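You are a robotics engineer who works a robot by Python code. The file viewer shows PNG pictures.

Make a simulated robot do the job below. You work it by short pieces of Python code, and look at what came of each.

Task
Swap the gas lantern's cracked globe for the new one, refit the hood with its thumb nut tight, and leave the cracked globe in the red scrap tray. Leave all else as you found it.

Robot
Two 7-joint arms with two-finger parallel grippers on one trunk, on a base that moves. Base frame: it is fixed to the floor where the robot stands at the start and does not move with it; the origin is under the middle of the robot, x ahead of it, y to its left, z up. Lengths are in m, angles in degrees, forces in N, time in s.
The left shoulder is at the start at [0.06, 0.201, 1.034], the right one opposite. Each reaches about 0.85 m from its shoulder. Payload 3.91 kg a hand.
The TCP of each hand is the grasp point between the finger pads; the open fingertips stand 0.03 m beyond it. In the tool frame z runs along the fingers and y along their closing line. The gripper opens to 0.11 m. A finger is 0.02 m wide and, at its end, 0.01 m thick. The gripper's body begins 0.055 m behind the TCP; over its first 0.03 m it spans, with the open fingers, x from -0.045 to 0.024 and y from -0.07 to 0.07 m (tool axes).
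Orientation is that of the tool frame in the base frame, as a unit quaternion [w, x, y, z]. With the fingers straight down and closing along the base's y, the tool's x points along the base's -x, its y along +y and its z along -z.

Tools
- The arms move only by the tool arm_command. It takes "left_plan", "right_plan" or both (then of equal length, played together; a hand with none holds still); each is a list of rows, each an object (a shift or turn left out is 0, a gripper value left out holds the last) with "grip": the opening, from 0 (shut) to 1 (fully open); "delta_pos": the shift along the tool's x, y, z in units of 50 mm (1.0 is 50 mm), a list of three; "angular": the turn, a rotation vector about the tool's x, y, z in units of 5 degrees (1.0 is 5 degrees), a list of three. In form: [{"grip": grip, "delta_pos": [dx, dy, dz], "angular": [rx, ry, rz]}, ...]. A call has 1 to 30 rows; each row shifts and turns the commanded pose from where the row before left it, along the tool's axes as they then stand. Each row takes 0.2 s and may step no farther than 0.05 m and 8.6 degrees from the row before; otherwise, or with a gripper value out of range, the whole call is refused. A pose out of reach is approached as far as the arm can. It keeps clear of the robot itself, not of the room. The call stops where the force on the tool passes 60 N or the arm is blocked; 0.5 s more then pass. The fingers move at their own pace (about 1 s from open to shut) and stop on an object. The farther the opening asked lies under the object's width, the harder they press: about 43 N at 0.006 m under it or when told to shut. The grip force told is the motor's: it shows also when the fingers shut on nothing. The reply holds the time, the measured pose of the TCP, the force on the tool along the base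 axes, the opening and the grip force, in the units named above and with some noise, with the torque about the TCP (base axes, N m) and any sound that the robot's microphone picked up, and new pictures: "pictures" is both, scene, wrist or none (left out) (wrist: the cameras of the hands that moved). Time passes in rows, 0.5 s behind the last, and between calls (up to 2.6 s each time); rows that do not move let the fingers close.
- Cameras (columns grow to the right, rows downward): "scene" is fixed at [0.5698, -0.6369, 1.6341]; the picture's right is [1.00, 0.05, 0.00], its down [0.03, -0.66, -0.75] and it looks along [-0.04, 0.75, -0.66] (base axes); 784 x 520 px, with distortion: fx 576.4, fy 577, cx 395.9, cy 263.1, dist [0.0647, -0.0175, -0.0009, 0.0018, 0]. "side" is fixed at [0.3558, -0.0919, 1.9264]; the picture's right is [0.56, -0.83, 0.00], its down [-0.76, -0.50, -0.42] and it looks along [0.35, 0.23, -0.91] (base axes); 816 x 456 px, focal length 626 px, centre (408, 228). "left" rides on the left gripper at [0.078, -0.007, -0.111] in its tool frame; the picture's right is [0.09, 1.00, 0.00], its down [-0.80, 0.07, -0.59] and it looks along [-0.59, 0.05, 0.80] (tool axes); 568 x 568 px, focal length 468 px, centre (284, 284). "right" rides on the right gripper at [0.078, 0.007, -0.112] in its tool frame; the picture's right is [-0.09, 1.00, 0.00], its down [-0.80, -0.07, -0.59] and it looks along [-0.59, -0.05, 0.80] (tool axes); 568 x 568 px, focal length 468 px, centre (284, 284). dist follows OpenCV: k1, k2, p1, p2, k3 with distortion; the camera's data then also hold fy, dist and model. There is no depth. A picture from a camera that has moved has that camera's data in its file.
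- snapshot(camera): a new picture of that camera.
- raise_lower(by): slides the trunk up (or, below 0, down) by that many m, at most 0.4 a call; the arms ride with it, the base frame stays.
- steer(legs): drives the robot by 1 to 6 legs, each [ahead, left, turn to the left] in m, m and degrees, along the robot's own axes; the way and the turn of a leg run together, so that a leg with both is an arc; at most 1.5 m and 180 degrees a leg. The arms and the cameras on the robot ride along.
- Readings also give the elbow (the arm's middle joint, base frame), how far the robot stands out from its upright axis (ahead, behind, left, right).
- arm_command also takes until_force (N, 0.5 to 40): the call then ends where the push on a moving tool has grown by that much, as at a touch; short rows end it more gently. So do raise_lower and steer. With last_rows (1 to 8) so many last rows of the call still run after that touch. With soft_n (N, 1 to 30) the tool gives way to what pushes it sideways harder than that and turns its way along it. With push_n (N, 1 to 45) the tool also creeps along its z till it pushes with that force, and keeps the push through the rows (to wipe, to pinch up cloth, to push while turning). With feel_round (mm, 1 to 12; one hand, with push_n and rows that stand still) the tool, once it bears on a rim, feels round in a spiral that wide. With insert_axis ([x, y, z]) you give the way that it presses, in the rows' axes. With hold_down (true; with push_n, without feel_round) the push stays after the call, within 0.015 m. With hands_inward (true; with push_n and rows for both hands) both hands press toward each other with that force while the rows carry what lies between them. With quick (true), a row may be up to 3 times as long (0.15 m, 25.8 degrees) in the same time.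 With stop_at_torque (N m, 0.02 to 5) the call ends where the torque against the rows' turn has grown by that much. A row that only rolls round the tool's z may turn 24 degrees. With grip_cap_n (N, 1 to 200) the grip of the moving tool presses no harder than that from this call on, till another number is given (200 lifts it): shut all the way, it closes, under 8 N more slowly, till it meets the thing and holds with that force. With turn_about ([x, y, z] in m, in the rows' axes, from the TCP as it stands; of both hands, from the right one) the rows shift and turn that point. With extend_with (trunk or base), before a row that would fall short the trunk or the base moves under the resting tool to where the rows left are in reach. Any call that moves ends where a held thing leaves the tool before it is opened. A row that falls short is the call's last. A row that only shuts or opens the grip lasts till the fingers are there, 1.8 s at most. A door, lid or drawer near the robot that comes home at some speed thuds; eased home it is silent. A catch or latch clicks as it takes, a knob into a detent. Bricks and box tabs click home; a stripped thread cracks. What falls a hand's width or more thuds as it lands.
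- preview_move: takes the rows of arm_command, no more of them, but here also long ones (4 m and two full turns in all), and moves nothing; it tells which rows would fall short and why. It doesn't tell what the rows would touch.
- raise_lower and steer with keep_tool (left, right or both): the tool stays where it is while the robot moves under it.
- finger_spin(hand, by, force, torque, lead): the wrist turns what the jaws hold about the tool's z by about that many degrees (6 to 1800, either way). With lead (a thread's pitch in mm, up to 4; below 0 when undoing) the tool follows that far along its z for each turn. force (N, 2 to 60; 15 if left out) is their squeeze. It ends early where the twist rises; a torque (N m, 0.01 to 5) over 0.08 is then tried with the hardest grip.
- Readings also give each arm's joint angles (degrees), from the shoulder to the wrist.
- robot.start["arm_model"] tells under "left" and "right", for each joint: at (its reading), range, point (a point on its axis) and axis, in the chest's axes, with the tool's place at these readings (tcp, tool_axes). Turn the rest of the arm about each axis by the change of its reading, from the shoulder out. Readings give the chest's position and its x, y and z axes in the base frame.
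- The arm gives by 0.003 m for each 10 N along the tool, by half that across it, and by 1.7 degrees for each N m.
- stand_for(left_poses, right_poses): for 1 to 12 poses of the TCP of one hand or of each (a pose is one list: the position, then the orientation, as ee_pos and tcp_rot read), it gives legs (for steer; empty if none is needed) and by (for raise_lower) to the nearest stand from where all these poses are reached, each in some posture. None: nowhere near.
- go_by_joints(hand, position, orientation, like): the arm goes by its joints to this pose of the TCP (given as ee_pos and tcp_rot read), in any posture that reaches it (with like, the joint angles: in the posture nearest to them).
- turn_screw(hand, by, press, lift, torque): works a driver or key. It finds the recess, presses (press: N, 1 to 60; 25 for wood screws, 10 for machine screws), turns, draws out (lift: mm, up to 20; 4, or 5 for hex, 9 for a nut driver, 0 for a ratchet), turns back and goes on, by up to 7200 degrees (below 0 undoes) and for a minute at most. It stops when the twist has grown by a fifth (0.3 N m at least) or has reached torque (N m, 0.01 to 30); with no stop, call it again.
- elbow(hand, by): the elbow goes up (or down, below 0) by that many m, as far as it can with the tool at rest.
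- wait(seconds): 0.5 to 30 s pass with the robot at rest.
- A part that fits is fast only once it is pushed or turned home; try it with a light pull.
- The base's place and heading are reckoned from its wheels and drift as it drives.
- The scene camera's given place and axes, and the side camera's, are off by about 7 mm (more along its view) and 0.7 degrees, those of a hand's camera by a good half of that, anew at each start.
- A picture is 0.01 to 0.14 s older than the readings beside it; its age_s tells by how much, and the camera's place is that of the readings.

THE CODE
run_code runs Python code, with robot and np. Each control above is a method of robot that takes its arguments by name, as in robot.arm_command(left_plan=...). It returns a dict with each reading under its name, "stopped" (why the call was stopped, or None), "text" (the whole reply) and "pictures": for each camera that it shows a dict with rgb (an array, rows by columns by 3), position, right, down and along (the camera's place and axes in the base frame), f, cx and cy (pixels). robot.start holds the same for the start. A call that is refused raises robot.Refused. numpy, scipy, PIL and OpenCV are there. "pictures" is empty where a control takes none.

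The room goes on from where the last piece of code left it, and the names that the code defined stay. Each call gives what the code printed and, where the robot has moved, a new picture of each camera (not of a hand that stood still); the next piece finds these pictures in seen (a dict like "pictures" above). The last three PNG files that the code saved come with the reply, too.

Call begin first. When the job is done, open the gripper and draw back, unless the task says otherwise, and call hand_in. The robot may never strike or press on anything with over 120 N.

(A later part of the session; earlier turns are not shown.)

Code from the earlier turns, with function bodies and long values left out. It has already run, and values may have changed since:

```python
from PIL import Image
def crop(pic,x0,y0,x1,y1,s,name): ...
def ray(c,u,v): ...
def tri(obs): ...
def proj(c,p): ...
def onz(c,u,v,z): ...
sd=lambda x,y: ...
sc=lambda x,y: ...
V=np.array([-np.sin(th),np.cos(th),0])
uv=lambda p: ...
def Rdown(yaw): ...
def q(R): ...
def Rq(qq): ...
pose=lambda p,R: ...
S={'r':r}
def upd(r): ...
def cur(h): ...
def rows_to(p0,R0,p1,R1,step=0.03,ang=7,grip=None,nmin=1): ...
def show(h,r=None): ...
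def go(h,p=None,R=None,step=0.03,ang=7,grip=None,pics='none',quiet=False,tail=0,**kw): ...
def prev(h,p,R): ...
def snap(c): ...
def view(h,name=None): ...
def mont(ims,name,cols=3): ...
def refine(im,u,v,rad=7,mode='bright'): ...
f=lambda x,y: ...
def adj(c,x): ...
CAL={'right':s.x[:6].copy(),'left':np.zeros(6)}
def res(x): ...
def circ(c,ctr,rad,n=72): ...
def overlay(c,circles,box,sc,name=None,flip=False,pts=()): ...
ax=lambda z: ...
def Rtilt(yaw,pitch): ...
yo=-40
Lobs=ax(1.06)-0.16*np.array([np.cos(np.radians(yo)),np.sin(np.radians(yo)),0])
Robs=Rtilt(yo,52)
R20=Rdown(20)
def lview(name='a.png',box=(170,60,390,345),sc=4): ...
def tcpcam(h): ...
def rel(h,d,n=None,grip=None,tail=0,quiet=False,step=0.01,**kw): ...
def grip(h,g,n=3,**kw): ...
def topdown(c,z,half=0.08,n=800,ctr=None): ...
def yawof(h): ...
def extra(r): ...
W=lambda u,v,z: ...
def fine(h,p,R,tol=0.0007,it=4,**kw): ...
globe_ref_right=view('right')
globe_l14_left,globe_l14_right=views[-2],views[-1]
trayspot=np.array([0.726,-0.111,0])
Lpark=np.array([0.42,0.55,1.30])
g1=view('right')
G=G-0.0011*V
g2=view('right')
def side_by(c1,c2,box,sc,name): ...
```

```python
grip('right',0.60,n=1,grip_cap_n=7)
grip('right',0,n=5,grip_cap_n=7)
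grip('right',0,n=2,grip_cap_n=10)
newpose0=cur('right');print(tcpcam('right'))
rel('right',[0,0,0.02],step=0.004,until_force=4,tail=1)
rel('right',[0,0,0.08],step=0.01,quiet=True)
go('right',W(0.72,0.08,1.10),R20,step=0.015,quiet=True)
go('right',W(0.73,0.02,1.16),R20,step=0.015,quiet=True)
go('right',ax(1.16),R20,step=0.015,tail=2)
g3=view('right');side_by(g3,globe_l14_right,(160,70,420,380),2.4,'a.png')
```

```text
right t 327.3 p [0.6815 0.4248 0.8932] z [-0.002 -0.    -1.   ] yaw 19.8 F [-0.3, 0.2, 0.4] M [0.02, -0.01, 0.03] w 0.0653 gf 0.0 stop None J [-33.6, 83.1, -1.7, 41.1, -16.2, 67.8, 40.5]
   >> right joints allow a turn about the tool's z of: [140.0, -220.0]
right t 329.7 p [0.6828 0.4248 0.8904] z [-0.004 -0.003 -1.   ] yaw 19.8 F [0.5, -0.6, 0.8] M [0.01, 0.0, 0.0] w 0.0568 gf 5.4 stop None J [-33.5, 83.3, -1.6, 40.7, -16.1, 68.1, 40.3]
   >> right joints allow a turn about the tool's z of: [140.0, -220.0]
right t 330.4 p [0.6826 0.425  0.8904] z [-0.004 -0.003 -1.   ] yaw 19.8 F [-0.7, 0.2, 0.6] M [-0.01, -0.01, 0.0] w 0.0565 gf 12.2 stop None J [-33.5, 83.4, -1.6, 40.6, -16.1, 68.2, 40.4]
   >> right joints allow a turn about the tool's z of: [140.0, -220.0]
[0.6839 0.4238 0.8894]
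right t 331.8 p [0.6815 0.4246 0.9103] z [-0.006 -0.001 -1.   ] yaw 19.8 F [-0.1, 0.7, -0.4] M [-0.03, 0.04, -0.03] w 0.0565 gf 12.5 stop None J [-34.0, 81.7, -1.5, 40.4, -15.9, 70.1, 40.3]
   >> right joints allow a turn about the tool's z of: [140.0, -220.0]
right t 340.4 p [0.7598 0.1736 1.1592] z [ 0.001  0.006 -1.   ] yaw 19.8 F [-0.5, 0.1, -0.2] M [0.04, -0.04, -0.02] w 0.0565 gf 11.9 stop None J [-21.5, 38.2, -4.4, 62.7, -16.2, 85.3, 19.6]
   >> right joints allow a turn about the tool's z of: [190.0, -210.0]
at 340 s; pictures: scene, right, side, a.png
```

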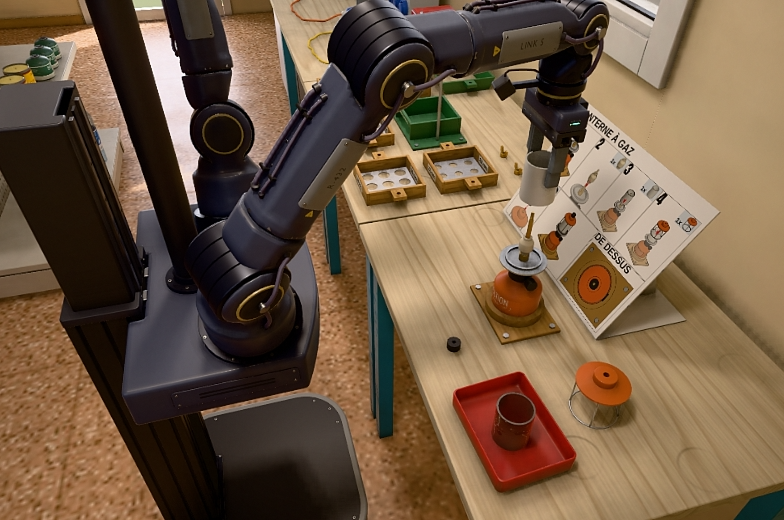

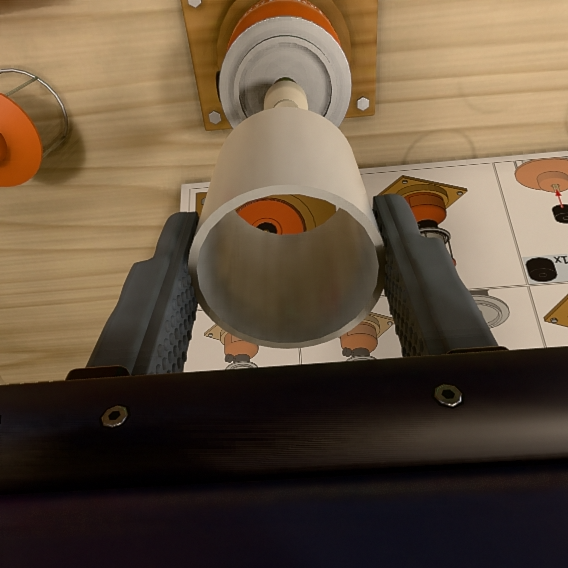

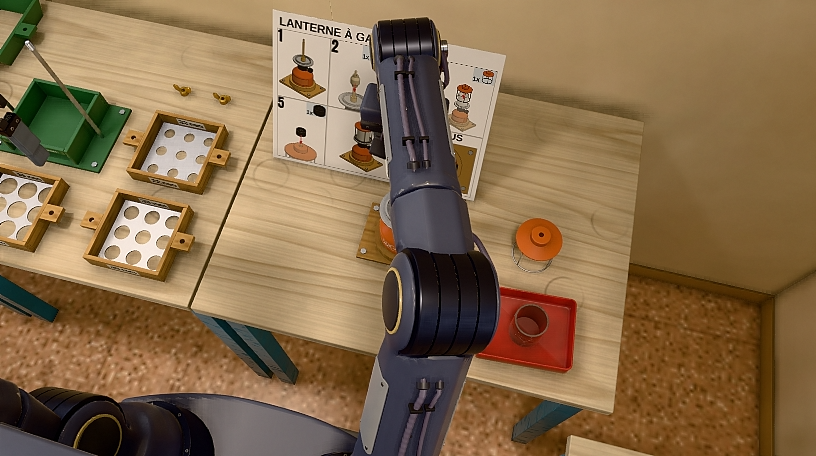

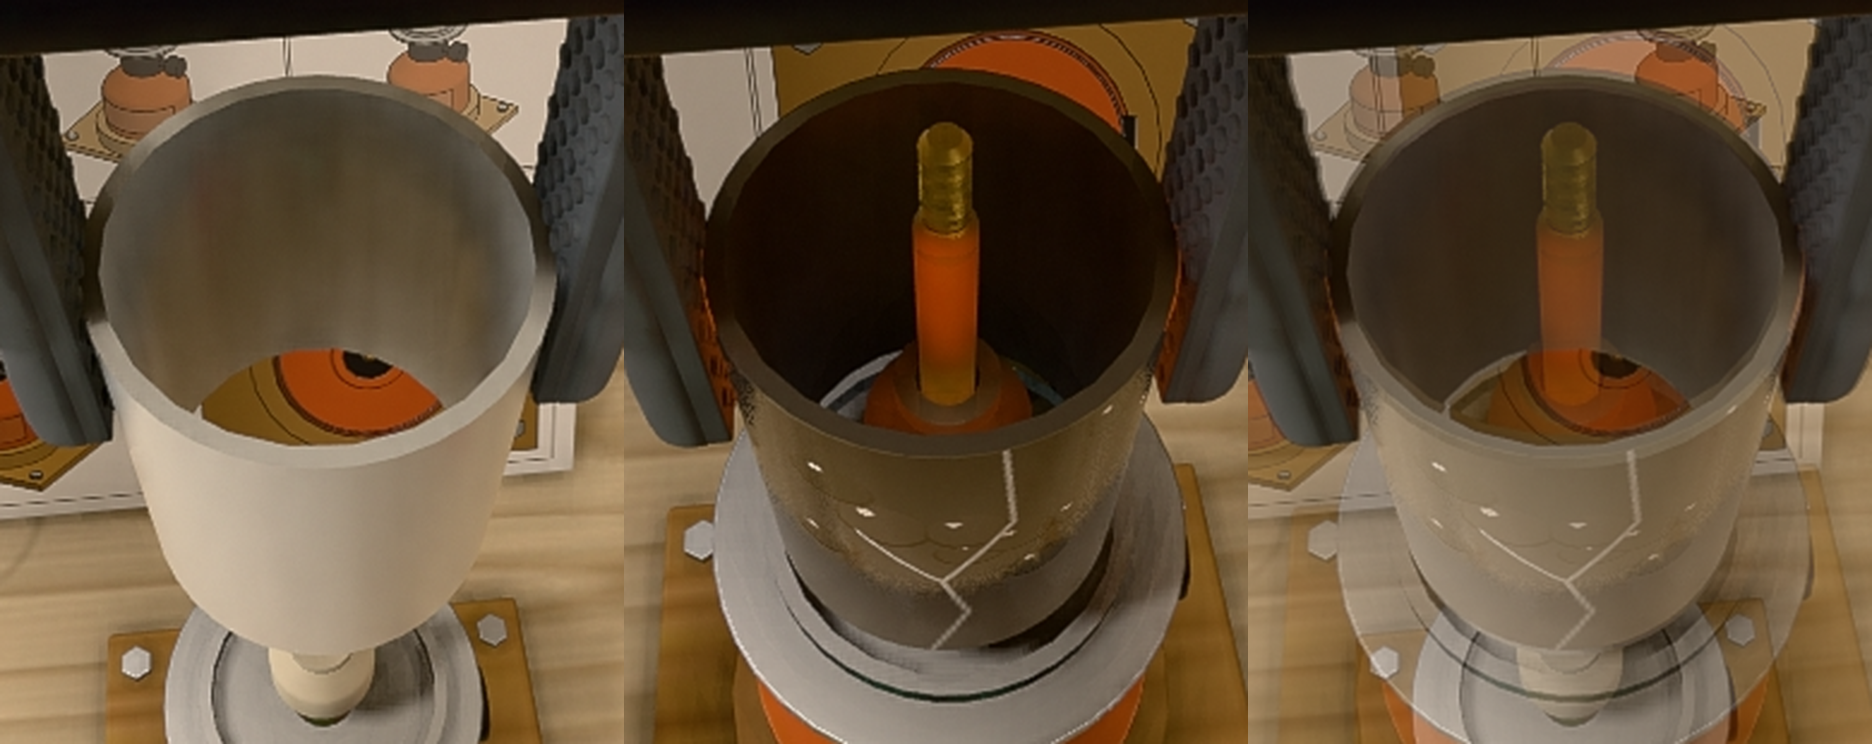

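```python
go('left',Lobs+[-0.04,0.08,0.12],Rtilt(yo,30),quiet=True)
go('left',Lobs,Robs,tail=2)
fine('right',ax(1.145),R20,tol=0.001,it=3)
lview('a.png')
r=rel('right',[0,0,-0.06],step=0.004,until_force=2,tail=2)
lview('b.png');
```

```text
left t 344.6 p [0.6382 0.2779 1.0606] z [ 0.598 -0.508 -0.62 ] yaw -40.2 F [0.4, -0.1, 1.0] M [0.01, -0.02, 0.01] w 0.1101 gf 0.1 stop None J [16.9, 28.5, 33.3, 117.8, 32.7, 10.3, -85.8]
   >> left joints allow a turn about the tool's z of: [180.0, -290.0]
right t 348.7 p [0.7596 0.1752 1.1448] z [ 0.001 -0.004 -1.   ] yaw 19.9 F [-0.7, 0.2, -1.1] M [0.05, -0.03, 0.0] w 0.0565 gf 12.3 stop None J [-21.5, 39.1, -4.6, 64.1, -16.5, 83.5, 20.1]
   >> right joints allow a turn about the tool's z of: [190.0, -210.0]
right t 352.3 p [0.7592 0.1775 1.0843] z [ 0.001 -0.004 -1.   ] yaw 19.8 F [-0.2, -0.4, -0.3] M [0.0, 0.02, -0.04] w 0.0565 gf 12.7 stop None J [-19.8, 41.2, -5.1, 71.3, -16.8, 74.0, 20.9]
   >> right joints allow a turn about the tool's z of: [190.0, -210.0]
at 352 s; pictures: scene, right, left, side, a.png, b.png
```

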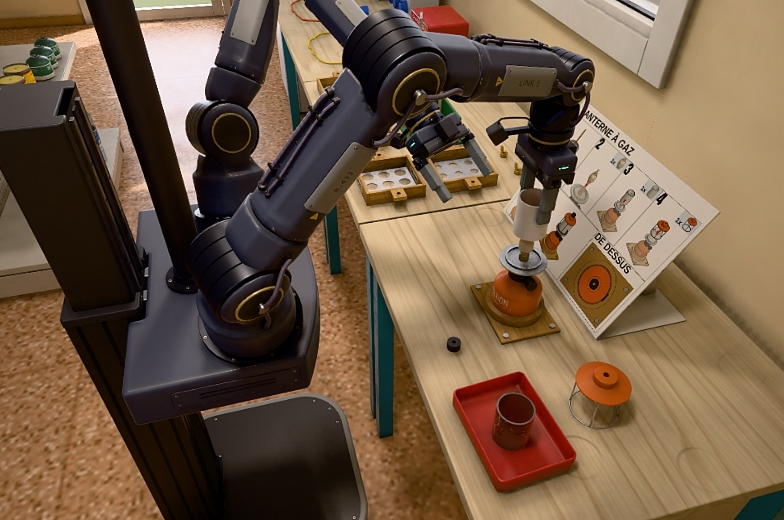

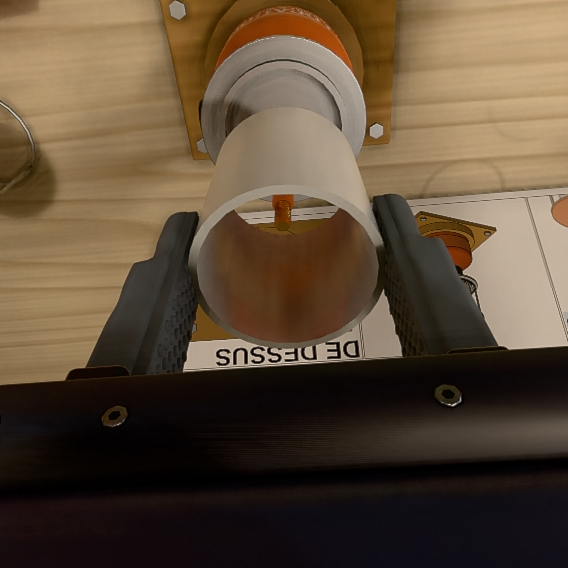

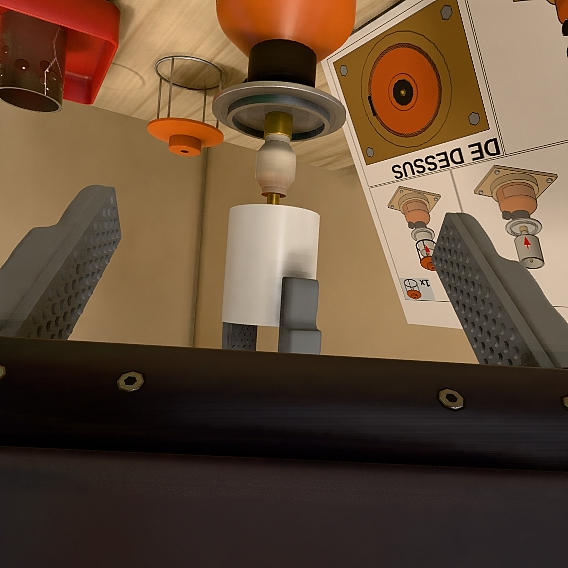

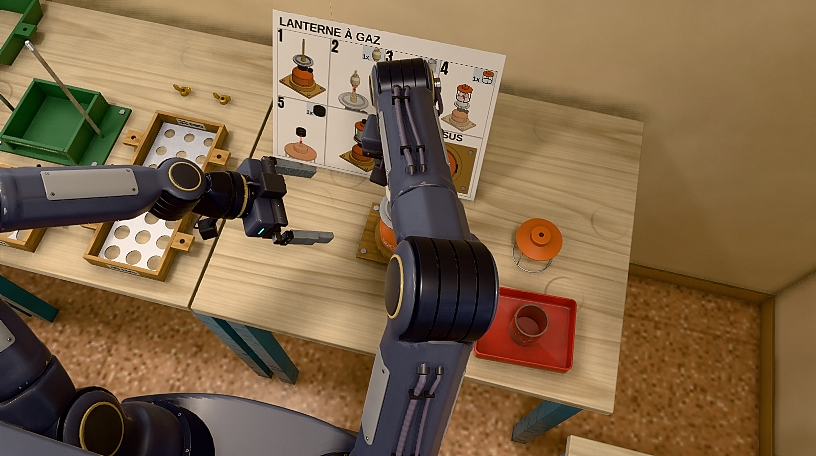

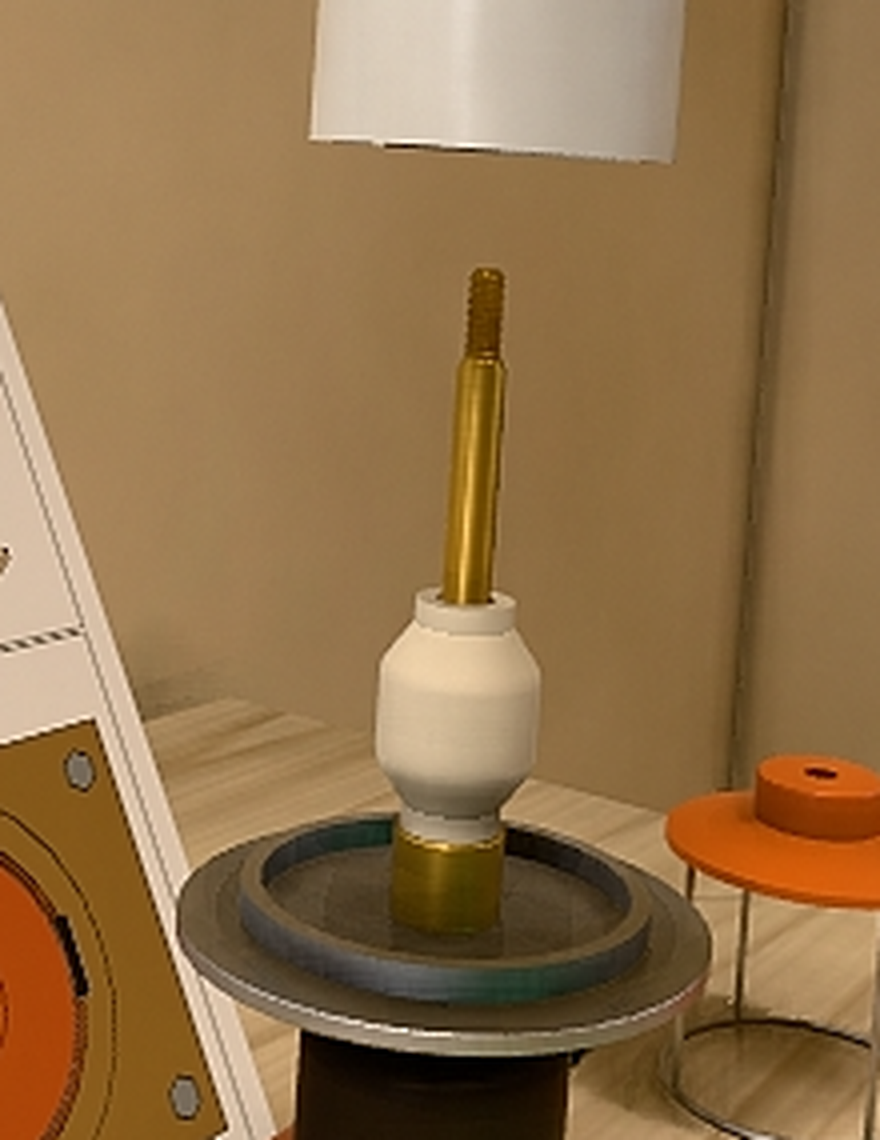

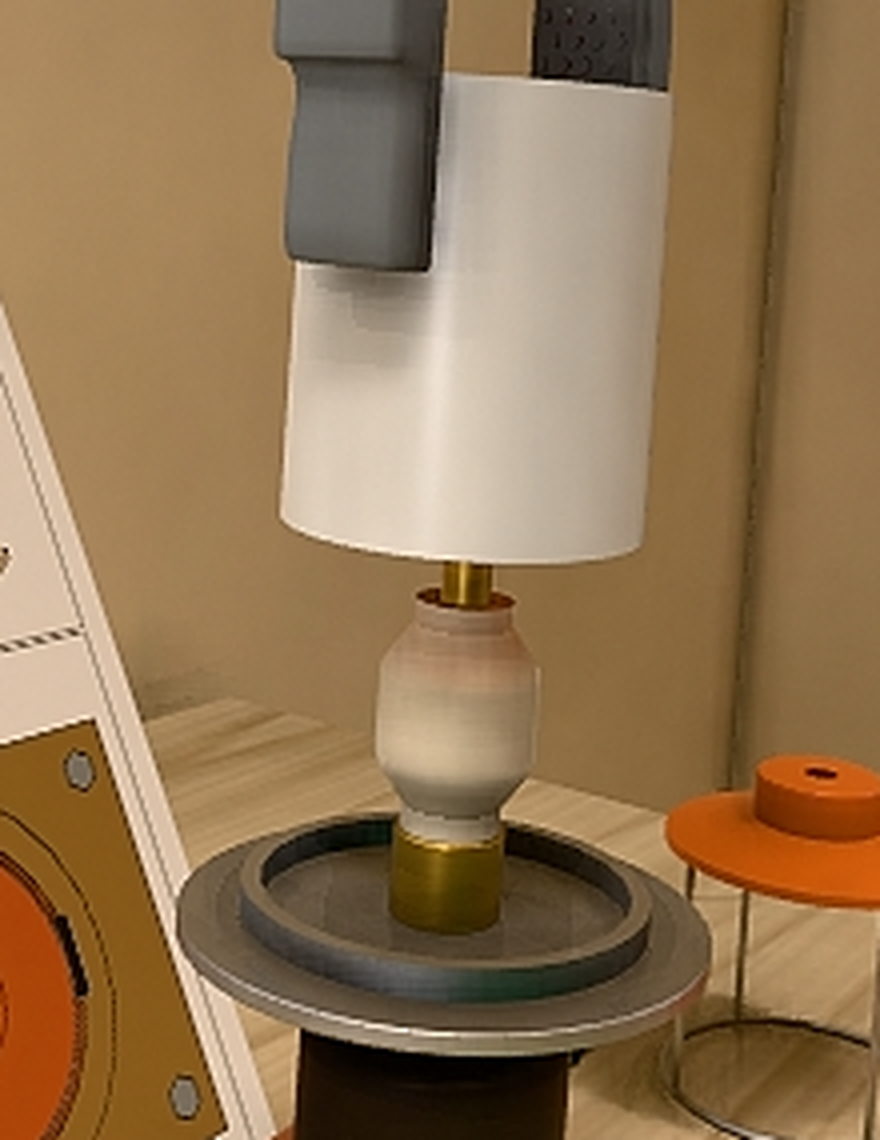

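```python
r=rel('right',np.array([0,0,1.032-cur('right')[0][2]])-0.001*V,step=0.003,until_force=2,tail=2)
upd(robot.wait(seconds=0.6));show('right');print(tcpcam('right'))
def chk_globe():
    cl=view('left');cr=view('right')
    a=np.array(Image.fromarray(cl['rgb']).crop((205,70,355,170)).resize((1200,800),Image.LANCZOS).rotate(180));Image.fromarray(a).save('a.png')
    b=np.array(Image.fromarray(cr['rgb']).crop((180,50,390,210)).resize((1260,960),Image.LANCZOS).rotate(180));Image.fromarray(b).save('b.png')
chk_globe()
```

```text
right t 356.5 p [0.7602 0.1766 1.0335] z [ 0.001 -0.004 -1.   ] yaw 19.8 F [-0.6, -0.8, -1.0] M [0.03, -0.03, -0.01] w 0.0565 gf 12.4 stop None J [-18.1, 44.2, -5.6, 75.9, -17.3, 66.1, 21.4]
   >> right joints allow a turn about the tool's z of: [190.0, -210.0]
right t 357.1 p [0.7602 0.1767 1.0336] z [ 0.    -0.002 -1.   ] yaw 19.8 F [0.0, -0.4, -1.0] M [0.0, 0.04, 0.02] w 0.0565 gf 12.8 stop None J [-18.2, 44.2, -5.6, 75.9, -17.3, 66.1, 21.4]
[0.7591 0.1761 1.031 ]
at 357 s; pictures: scene, right, side, a.png, b.png
```

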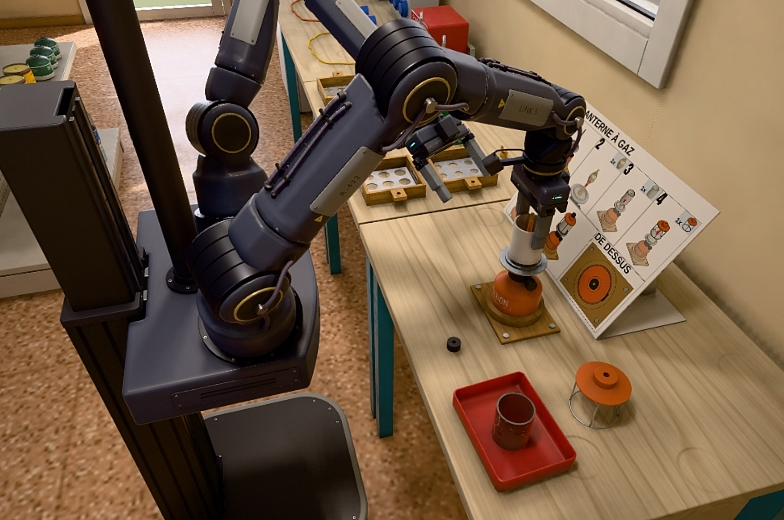

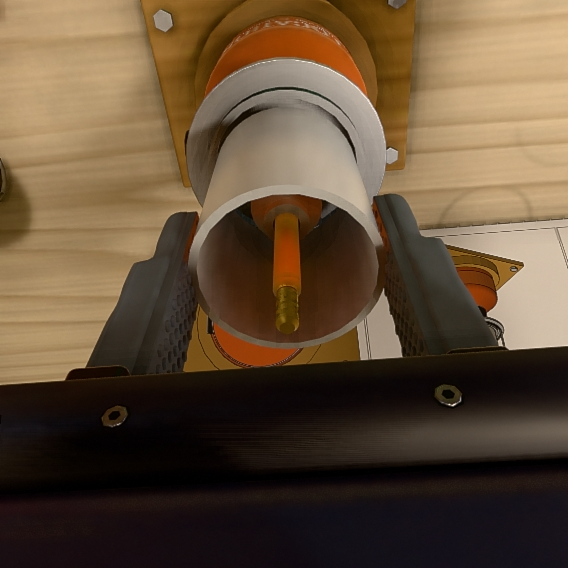

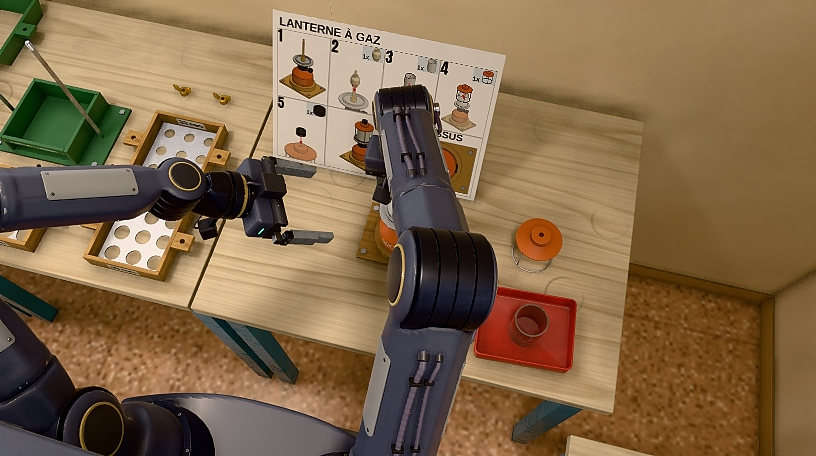

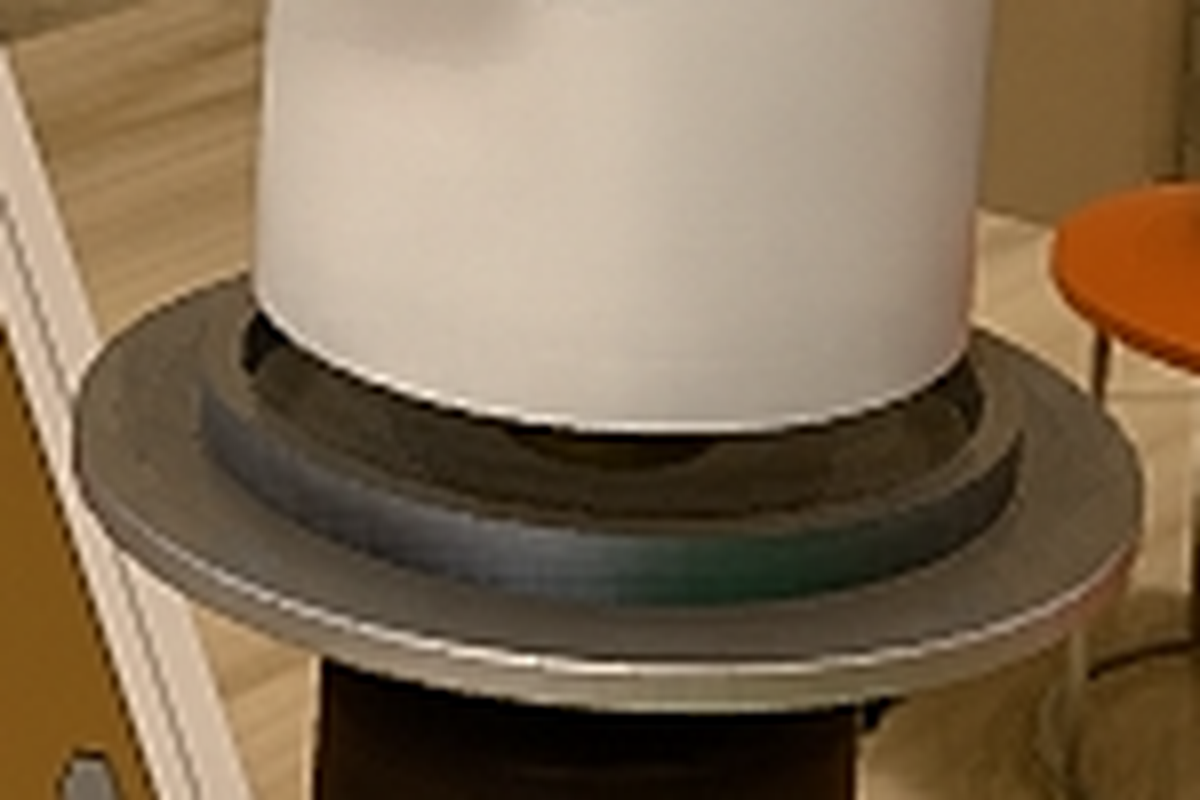

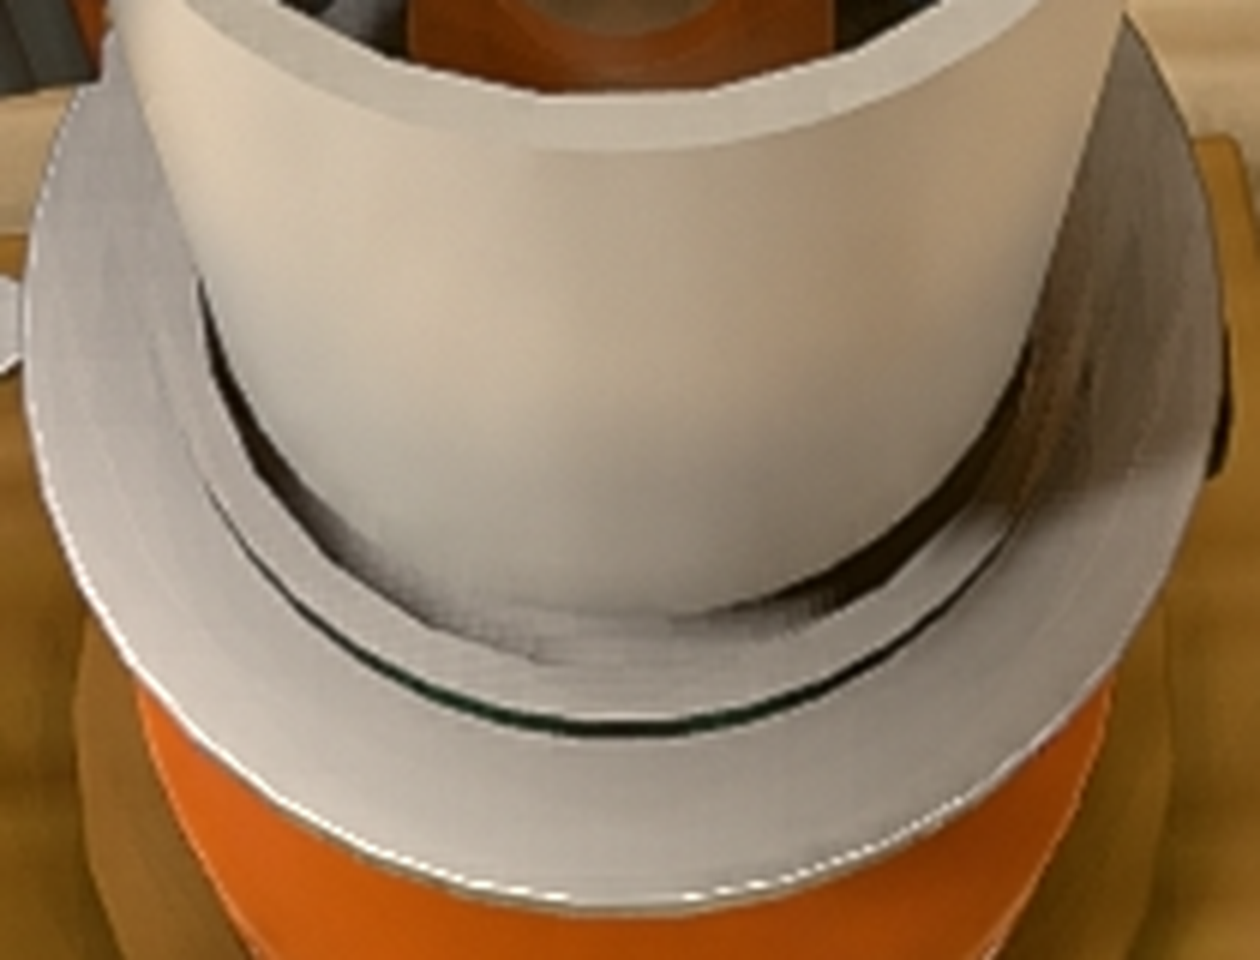

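```python
r=rel('right',np.array([0,0,-0.016])-0.0003*V,step=0.0006,until_force=2)
upd(robot.wait(seconds=0.6));show('right');print(tcpcam('right'),S['r']['right_mean force'] if 'right_mean force' in S['r'] else '')
chk_globe()
```

```text
right t 361.8 p [0.7595 0.1744 1.0239] z [-0.002 -0.002 -1.   ] yaw 19.9 F [-0.5, 0.3, -0.5] M [0.03, 0.0, -0.01] w 0.0565 gf 12.3 stop stopped in row 21 (right hand): the force on the tool changed by as much as was asked; the commanded pose now lies on the row's line, as far along as the tool got J [-17.7, 44.7, -5.7, 77.0, -17.4, 64.3, 21.4]
   >> right joints allow a turn about the tool's z of: [200.0, -210.0]
   >> stopped in row 21 (right hand): the force on the tool changed by as much as was asked; the commanded pose now lies on the row's line, as far along as the tool got
right t 362.4 p [0.7595 0.1744 1.0239] z [-0.002 -0.002 -1.   ] yaw 19.9 F [-0.2, 0.8, -0.8] M [0.04, 0.0, 0.01] w 0.0565 gf 12.8 stop None J [-17.7, 44.7, -5.7, 77.0, -17.4, 64.3, 21.4]
[0.7605 0.1737 1.0208] [-0.01, 0.73, -0.58]
at 362 s; pictures: scene, right, side, a.png, b.png
```

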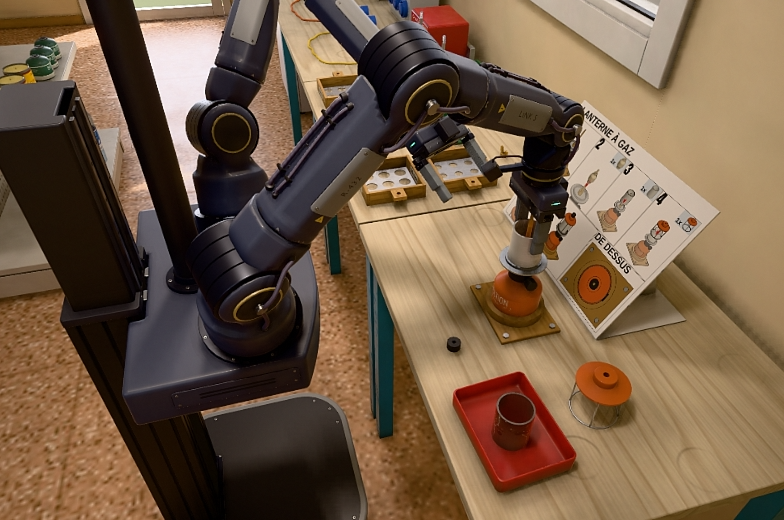

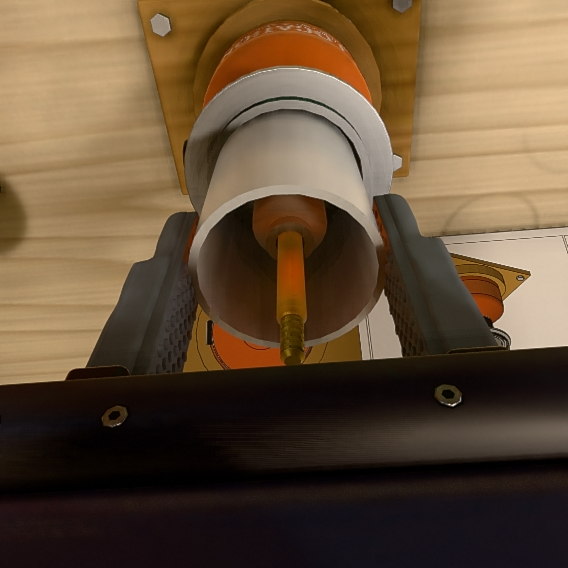

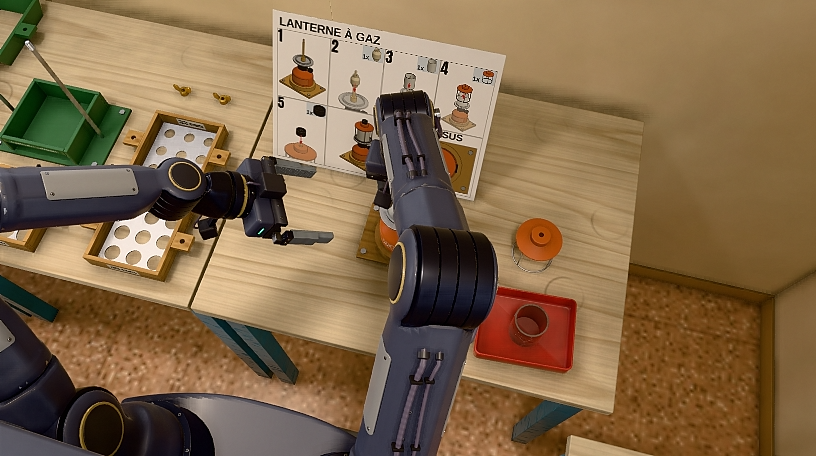

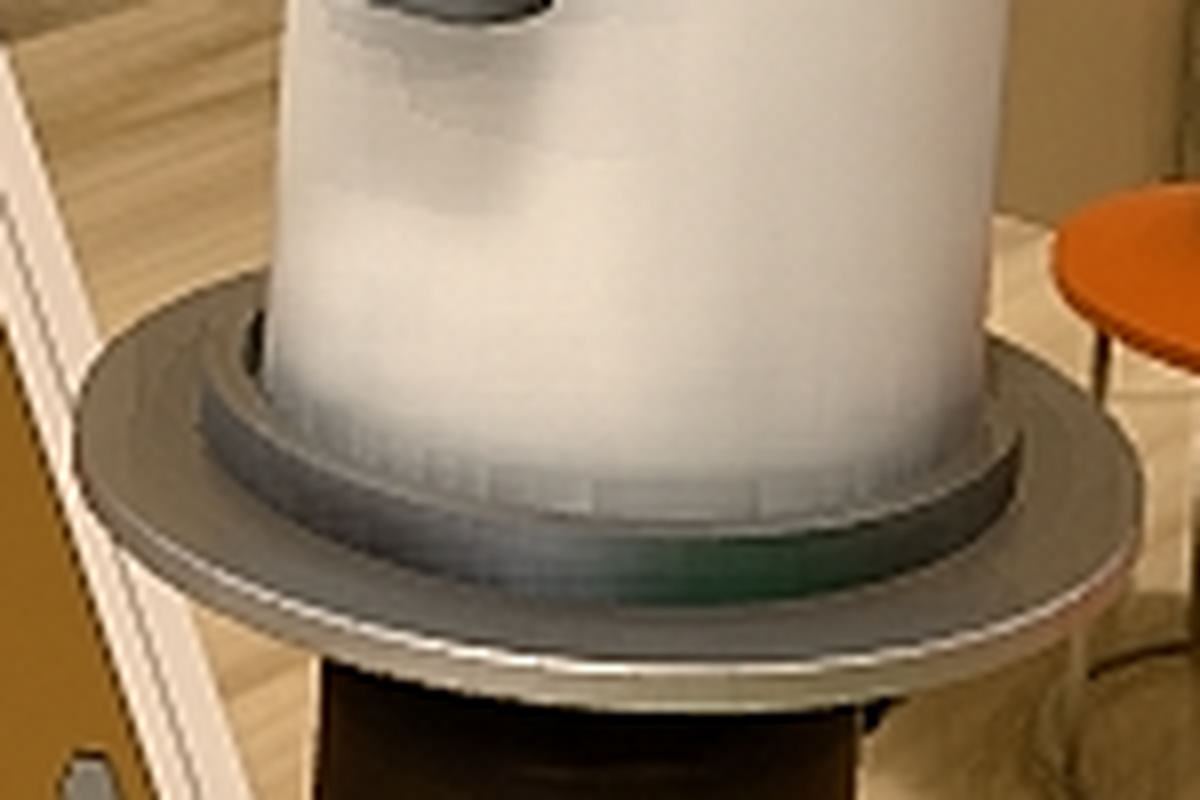

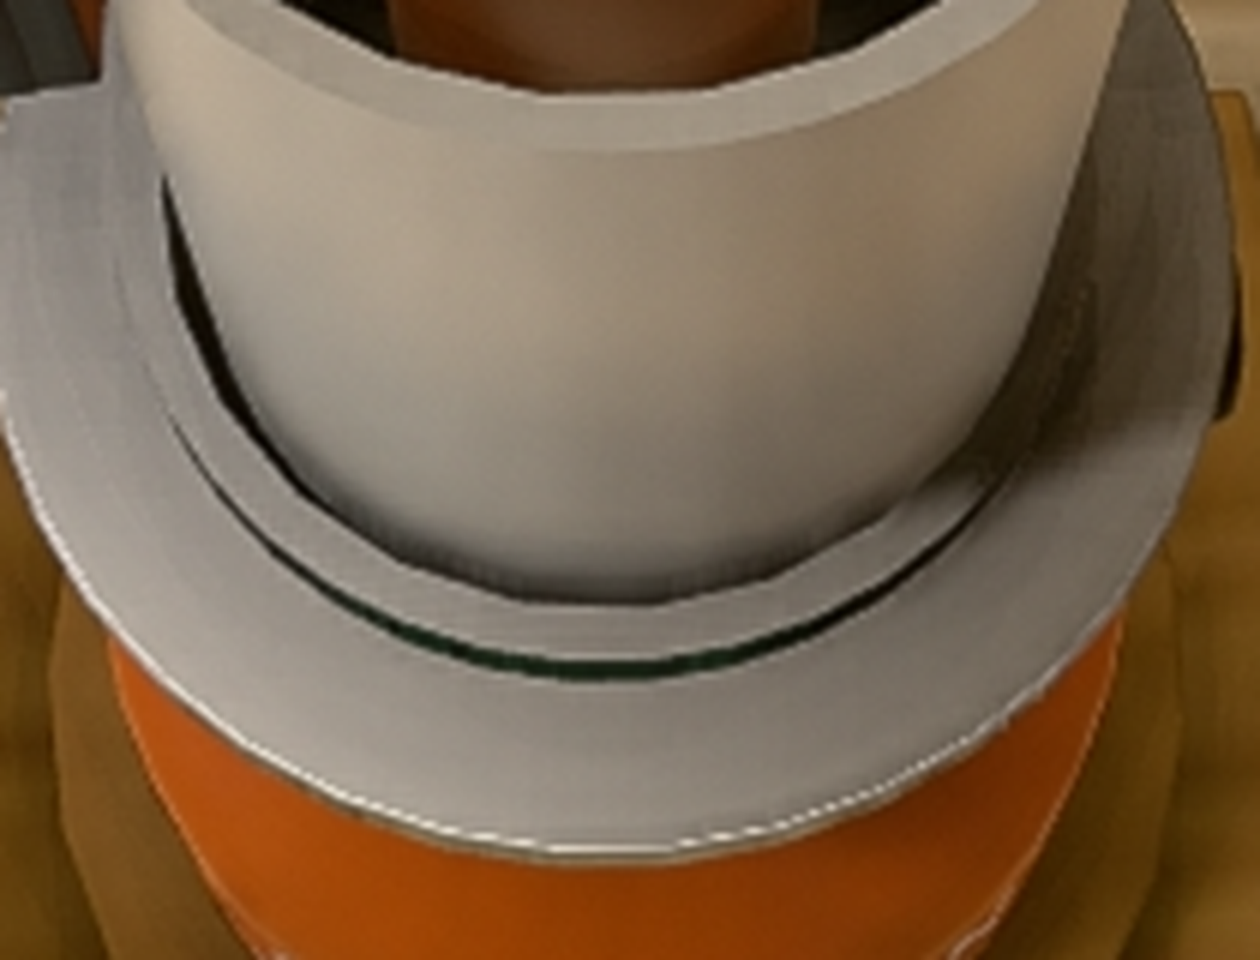

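```python
rel('right',0.0008*V,n=2,tail=2,quiet=True)
r=rel('right',np.array([0,0,-0.004]),step=0.0003,until_force=2.5)
upd(robot.wait(seconds=0.6));print(tcpcam('right'),S['r']['right_mean force'])
chk_globe()
```

```text
right t 365.0 p [0.7591 0.1756 1.0218] z [ 0.001 -0.004 -1.   ] yaw 19.9 F [-0.7, -0.5, -0.2] M [0.03, 0.03, 0.0] w 0.0565 gf 12.8 stop stopped in row 6 (right hand): the force on the tool changed by as much as was asked; the commanded pose now lies on the row's line, as far along as the tool got J [-17.9, 44.8, -5.7, 76.8, -17.4, 64.4, 21.5]
   >> right joints allow a turn about the tool's z of: [190.0, -210.0]
   >> stopped in row 6 (right hand): the force on the tool changed by as much as was asked; the commanded pose now lies on the row's line, as far along as the tool got
[0.7594 0.1761 1.0214] [0.0, 0.21, -0.48]
at 366 s; pictures: scene, side, a.png, b.png
```

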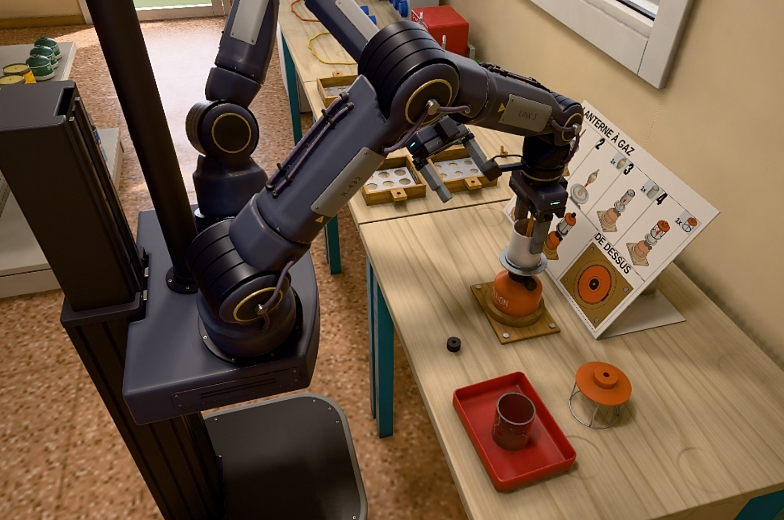

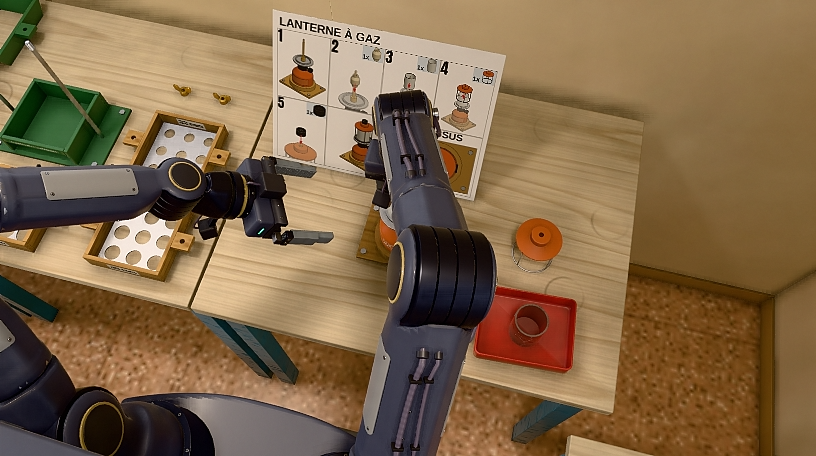

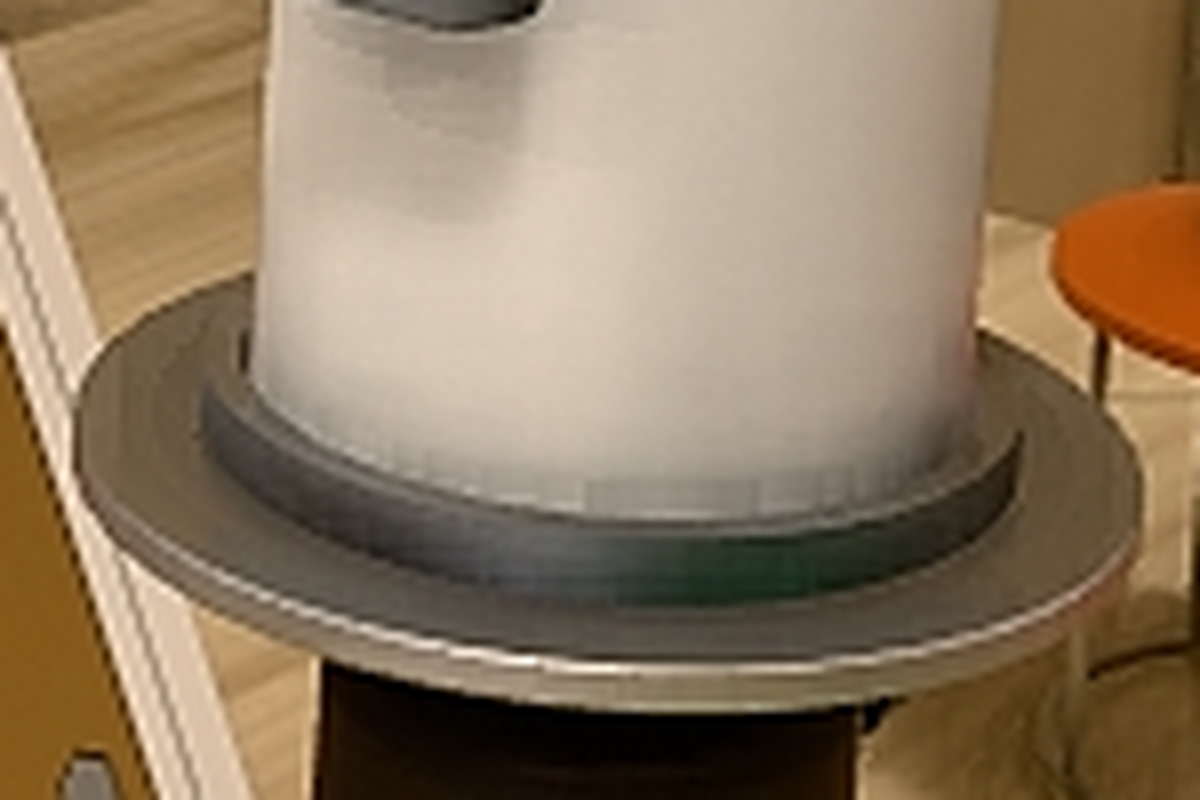

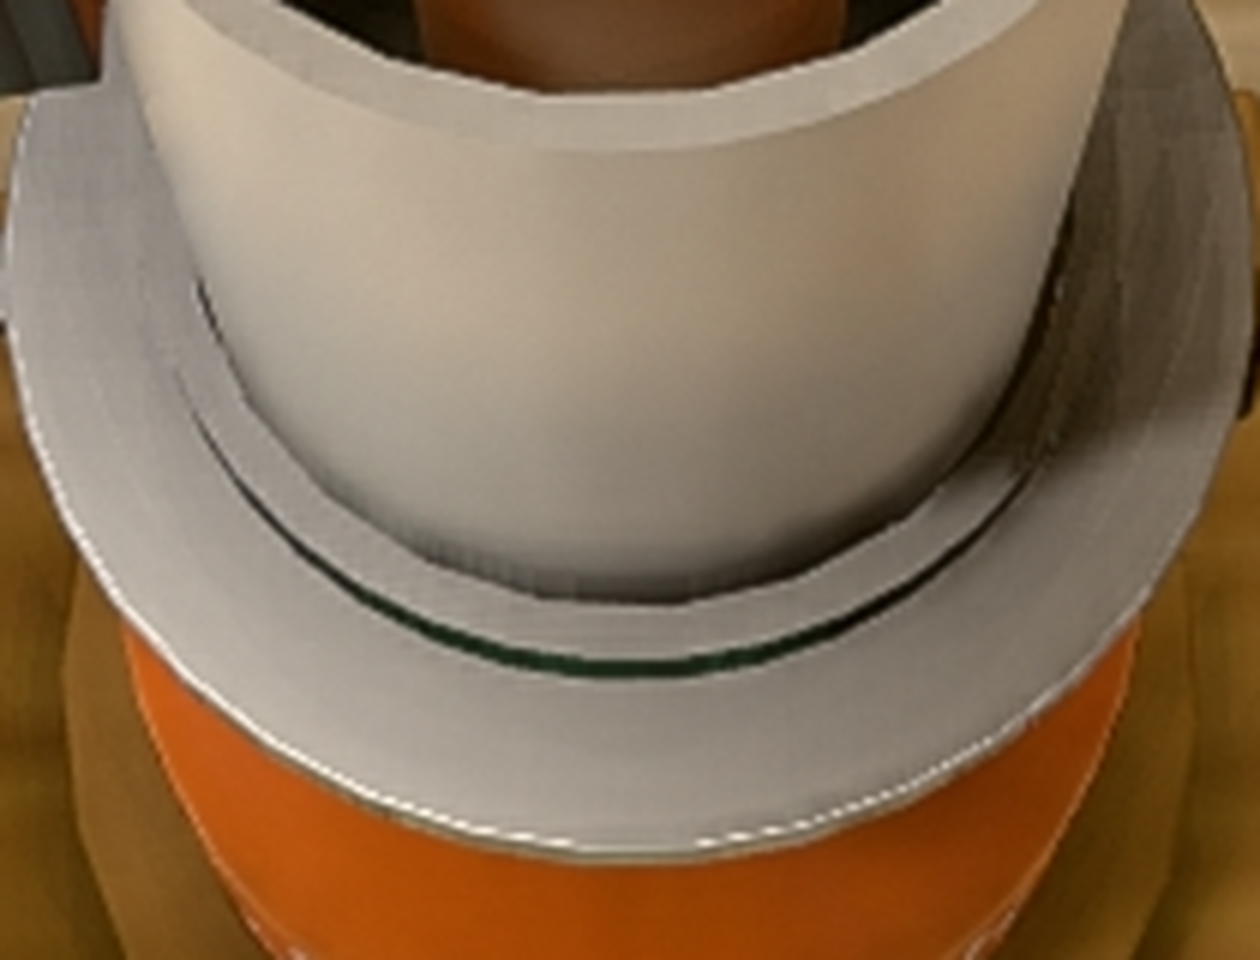

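```python
grip('right',0.78,n=2)
rel('right',[0,0,0.10],step=0.008,until_force=4,tail=1)
lview('a.png');view('right','b.png');
```

```text
right t 366.7 p [0.759  0.1764 1.0218] z [-0.001 -0.004 -1.   ] yaw 19.8 F [-0.8, -0.3, -0.5] M [-0.03, 0.0, 0.0] w 0.0856 gf 0.1 stop None J [-17.9, 44.9, -5.7, 76.8, -17.4, 64.6, 21.6]
   >> right joints allow a turn about the tool's z of: [190.0, -210.0]
right t 371.2 p [0.7593 0.1758 1.1227] z [-0.001 -0.004 -1.   ] yaw 19.8 F [0.0, -0.5, -0.8] M [-0.03, 0.02, 0.01] w 0.0856 gf 0.1 stop None J [-21.0, 39.6, -5.0, 67.2, -16.4, 79.8, 20.3]
   >> right joints allow a turn about the tool's z of: [190.0, -210.0]
at 371 s; pictures: scene, right, side, a.png, b.png
```

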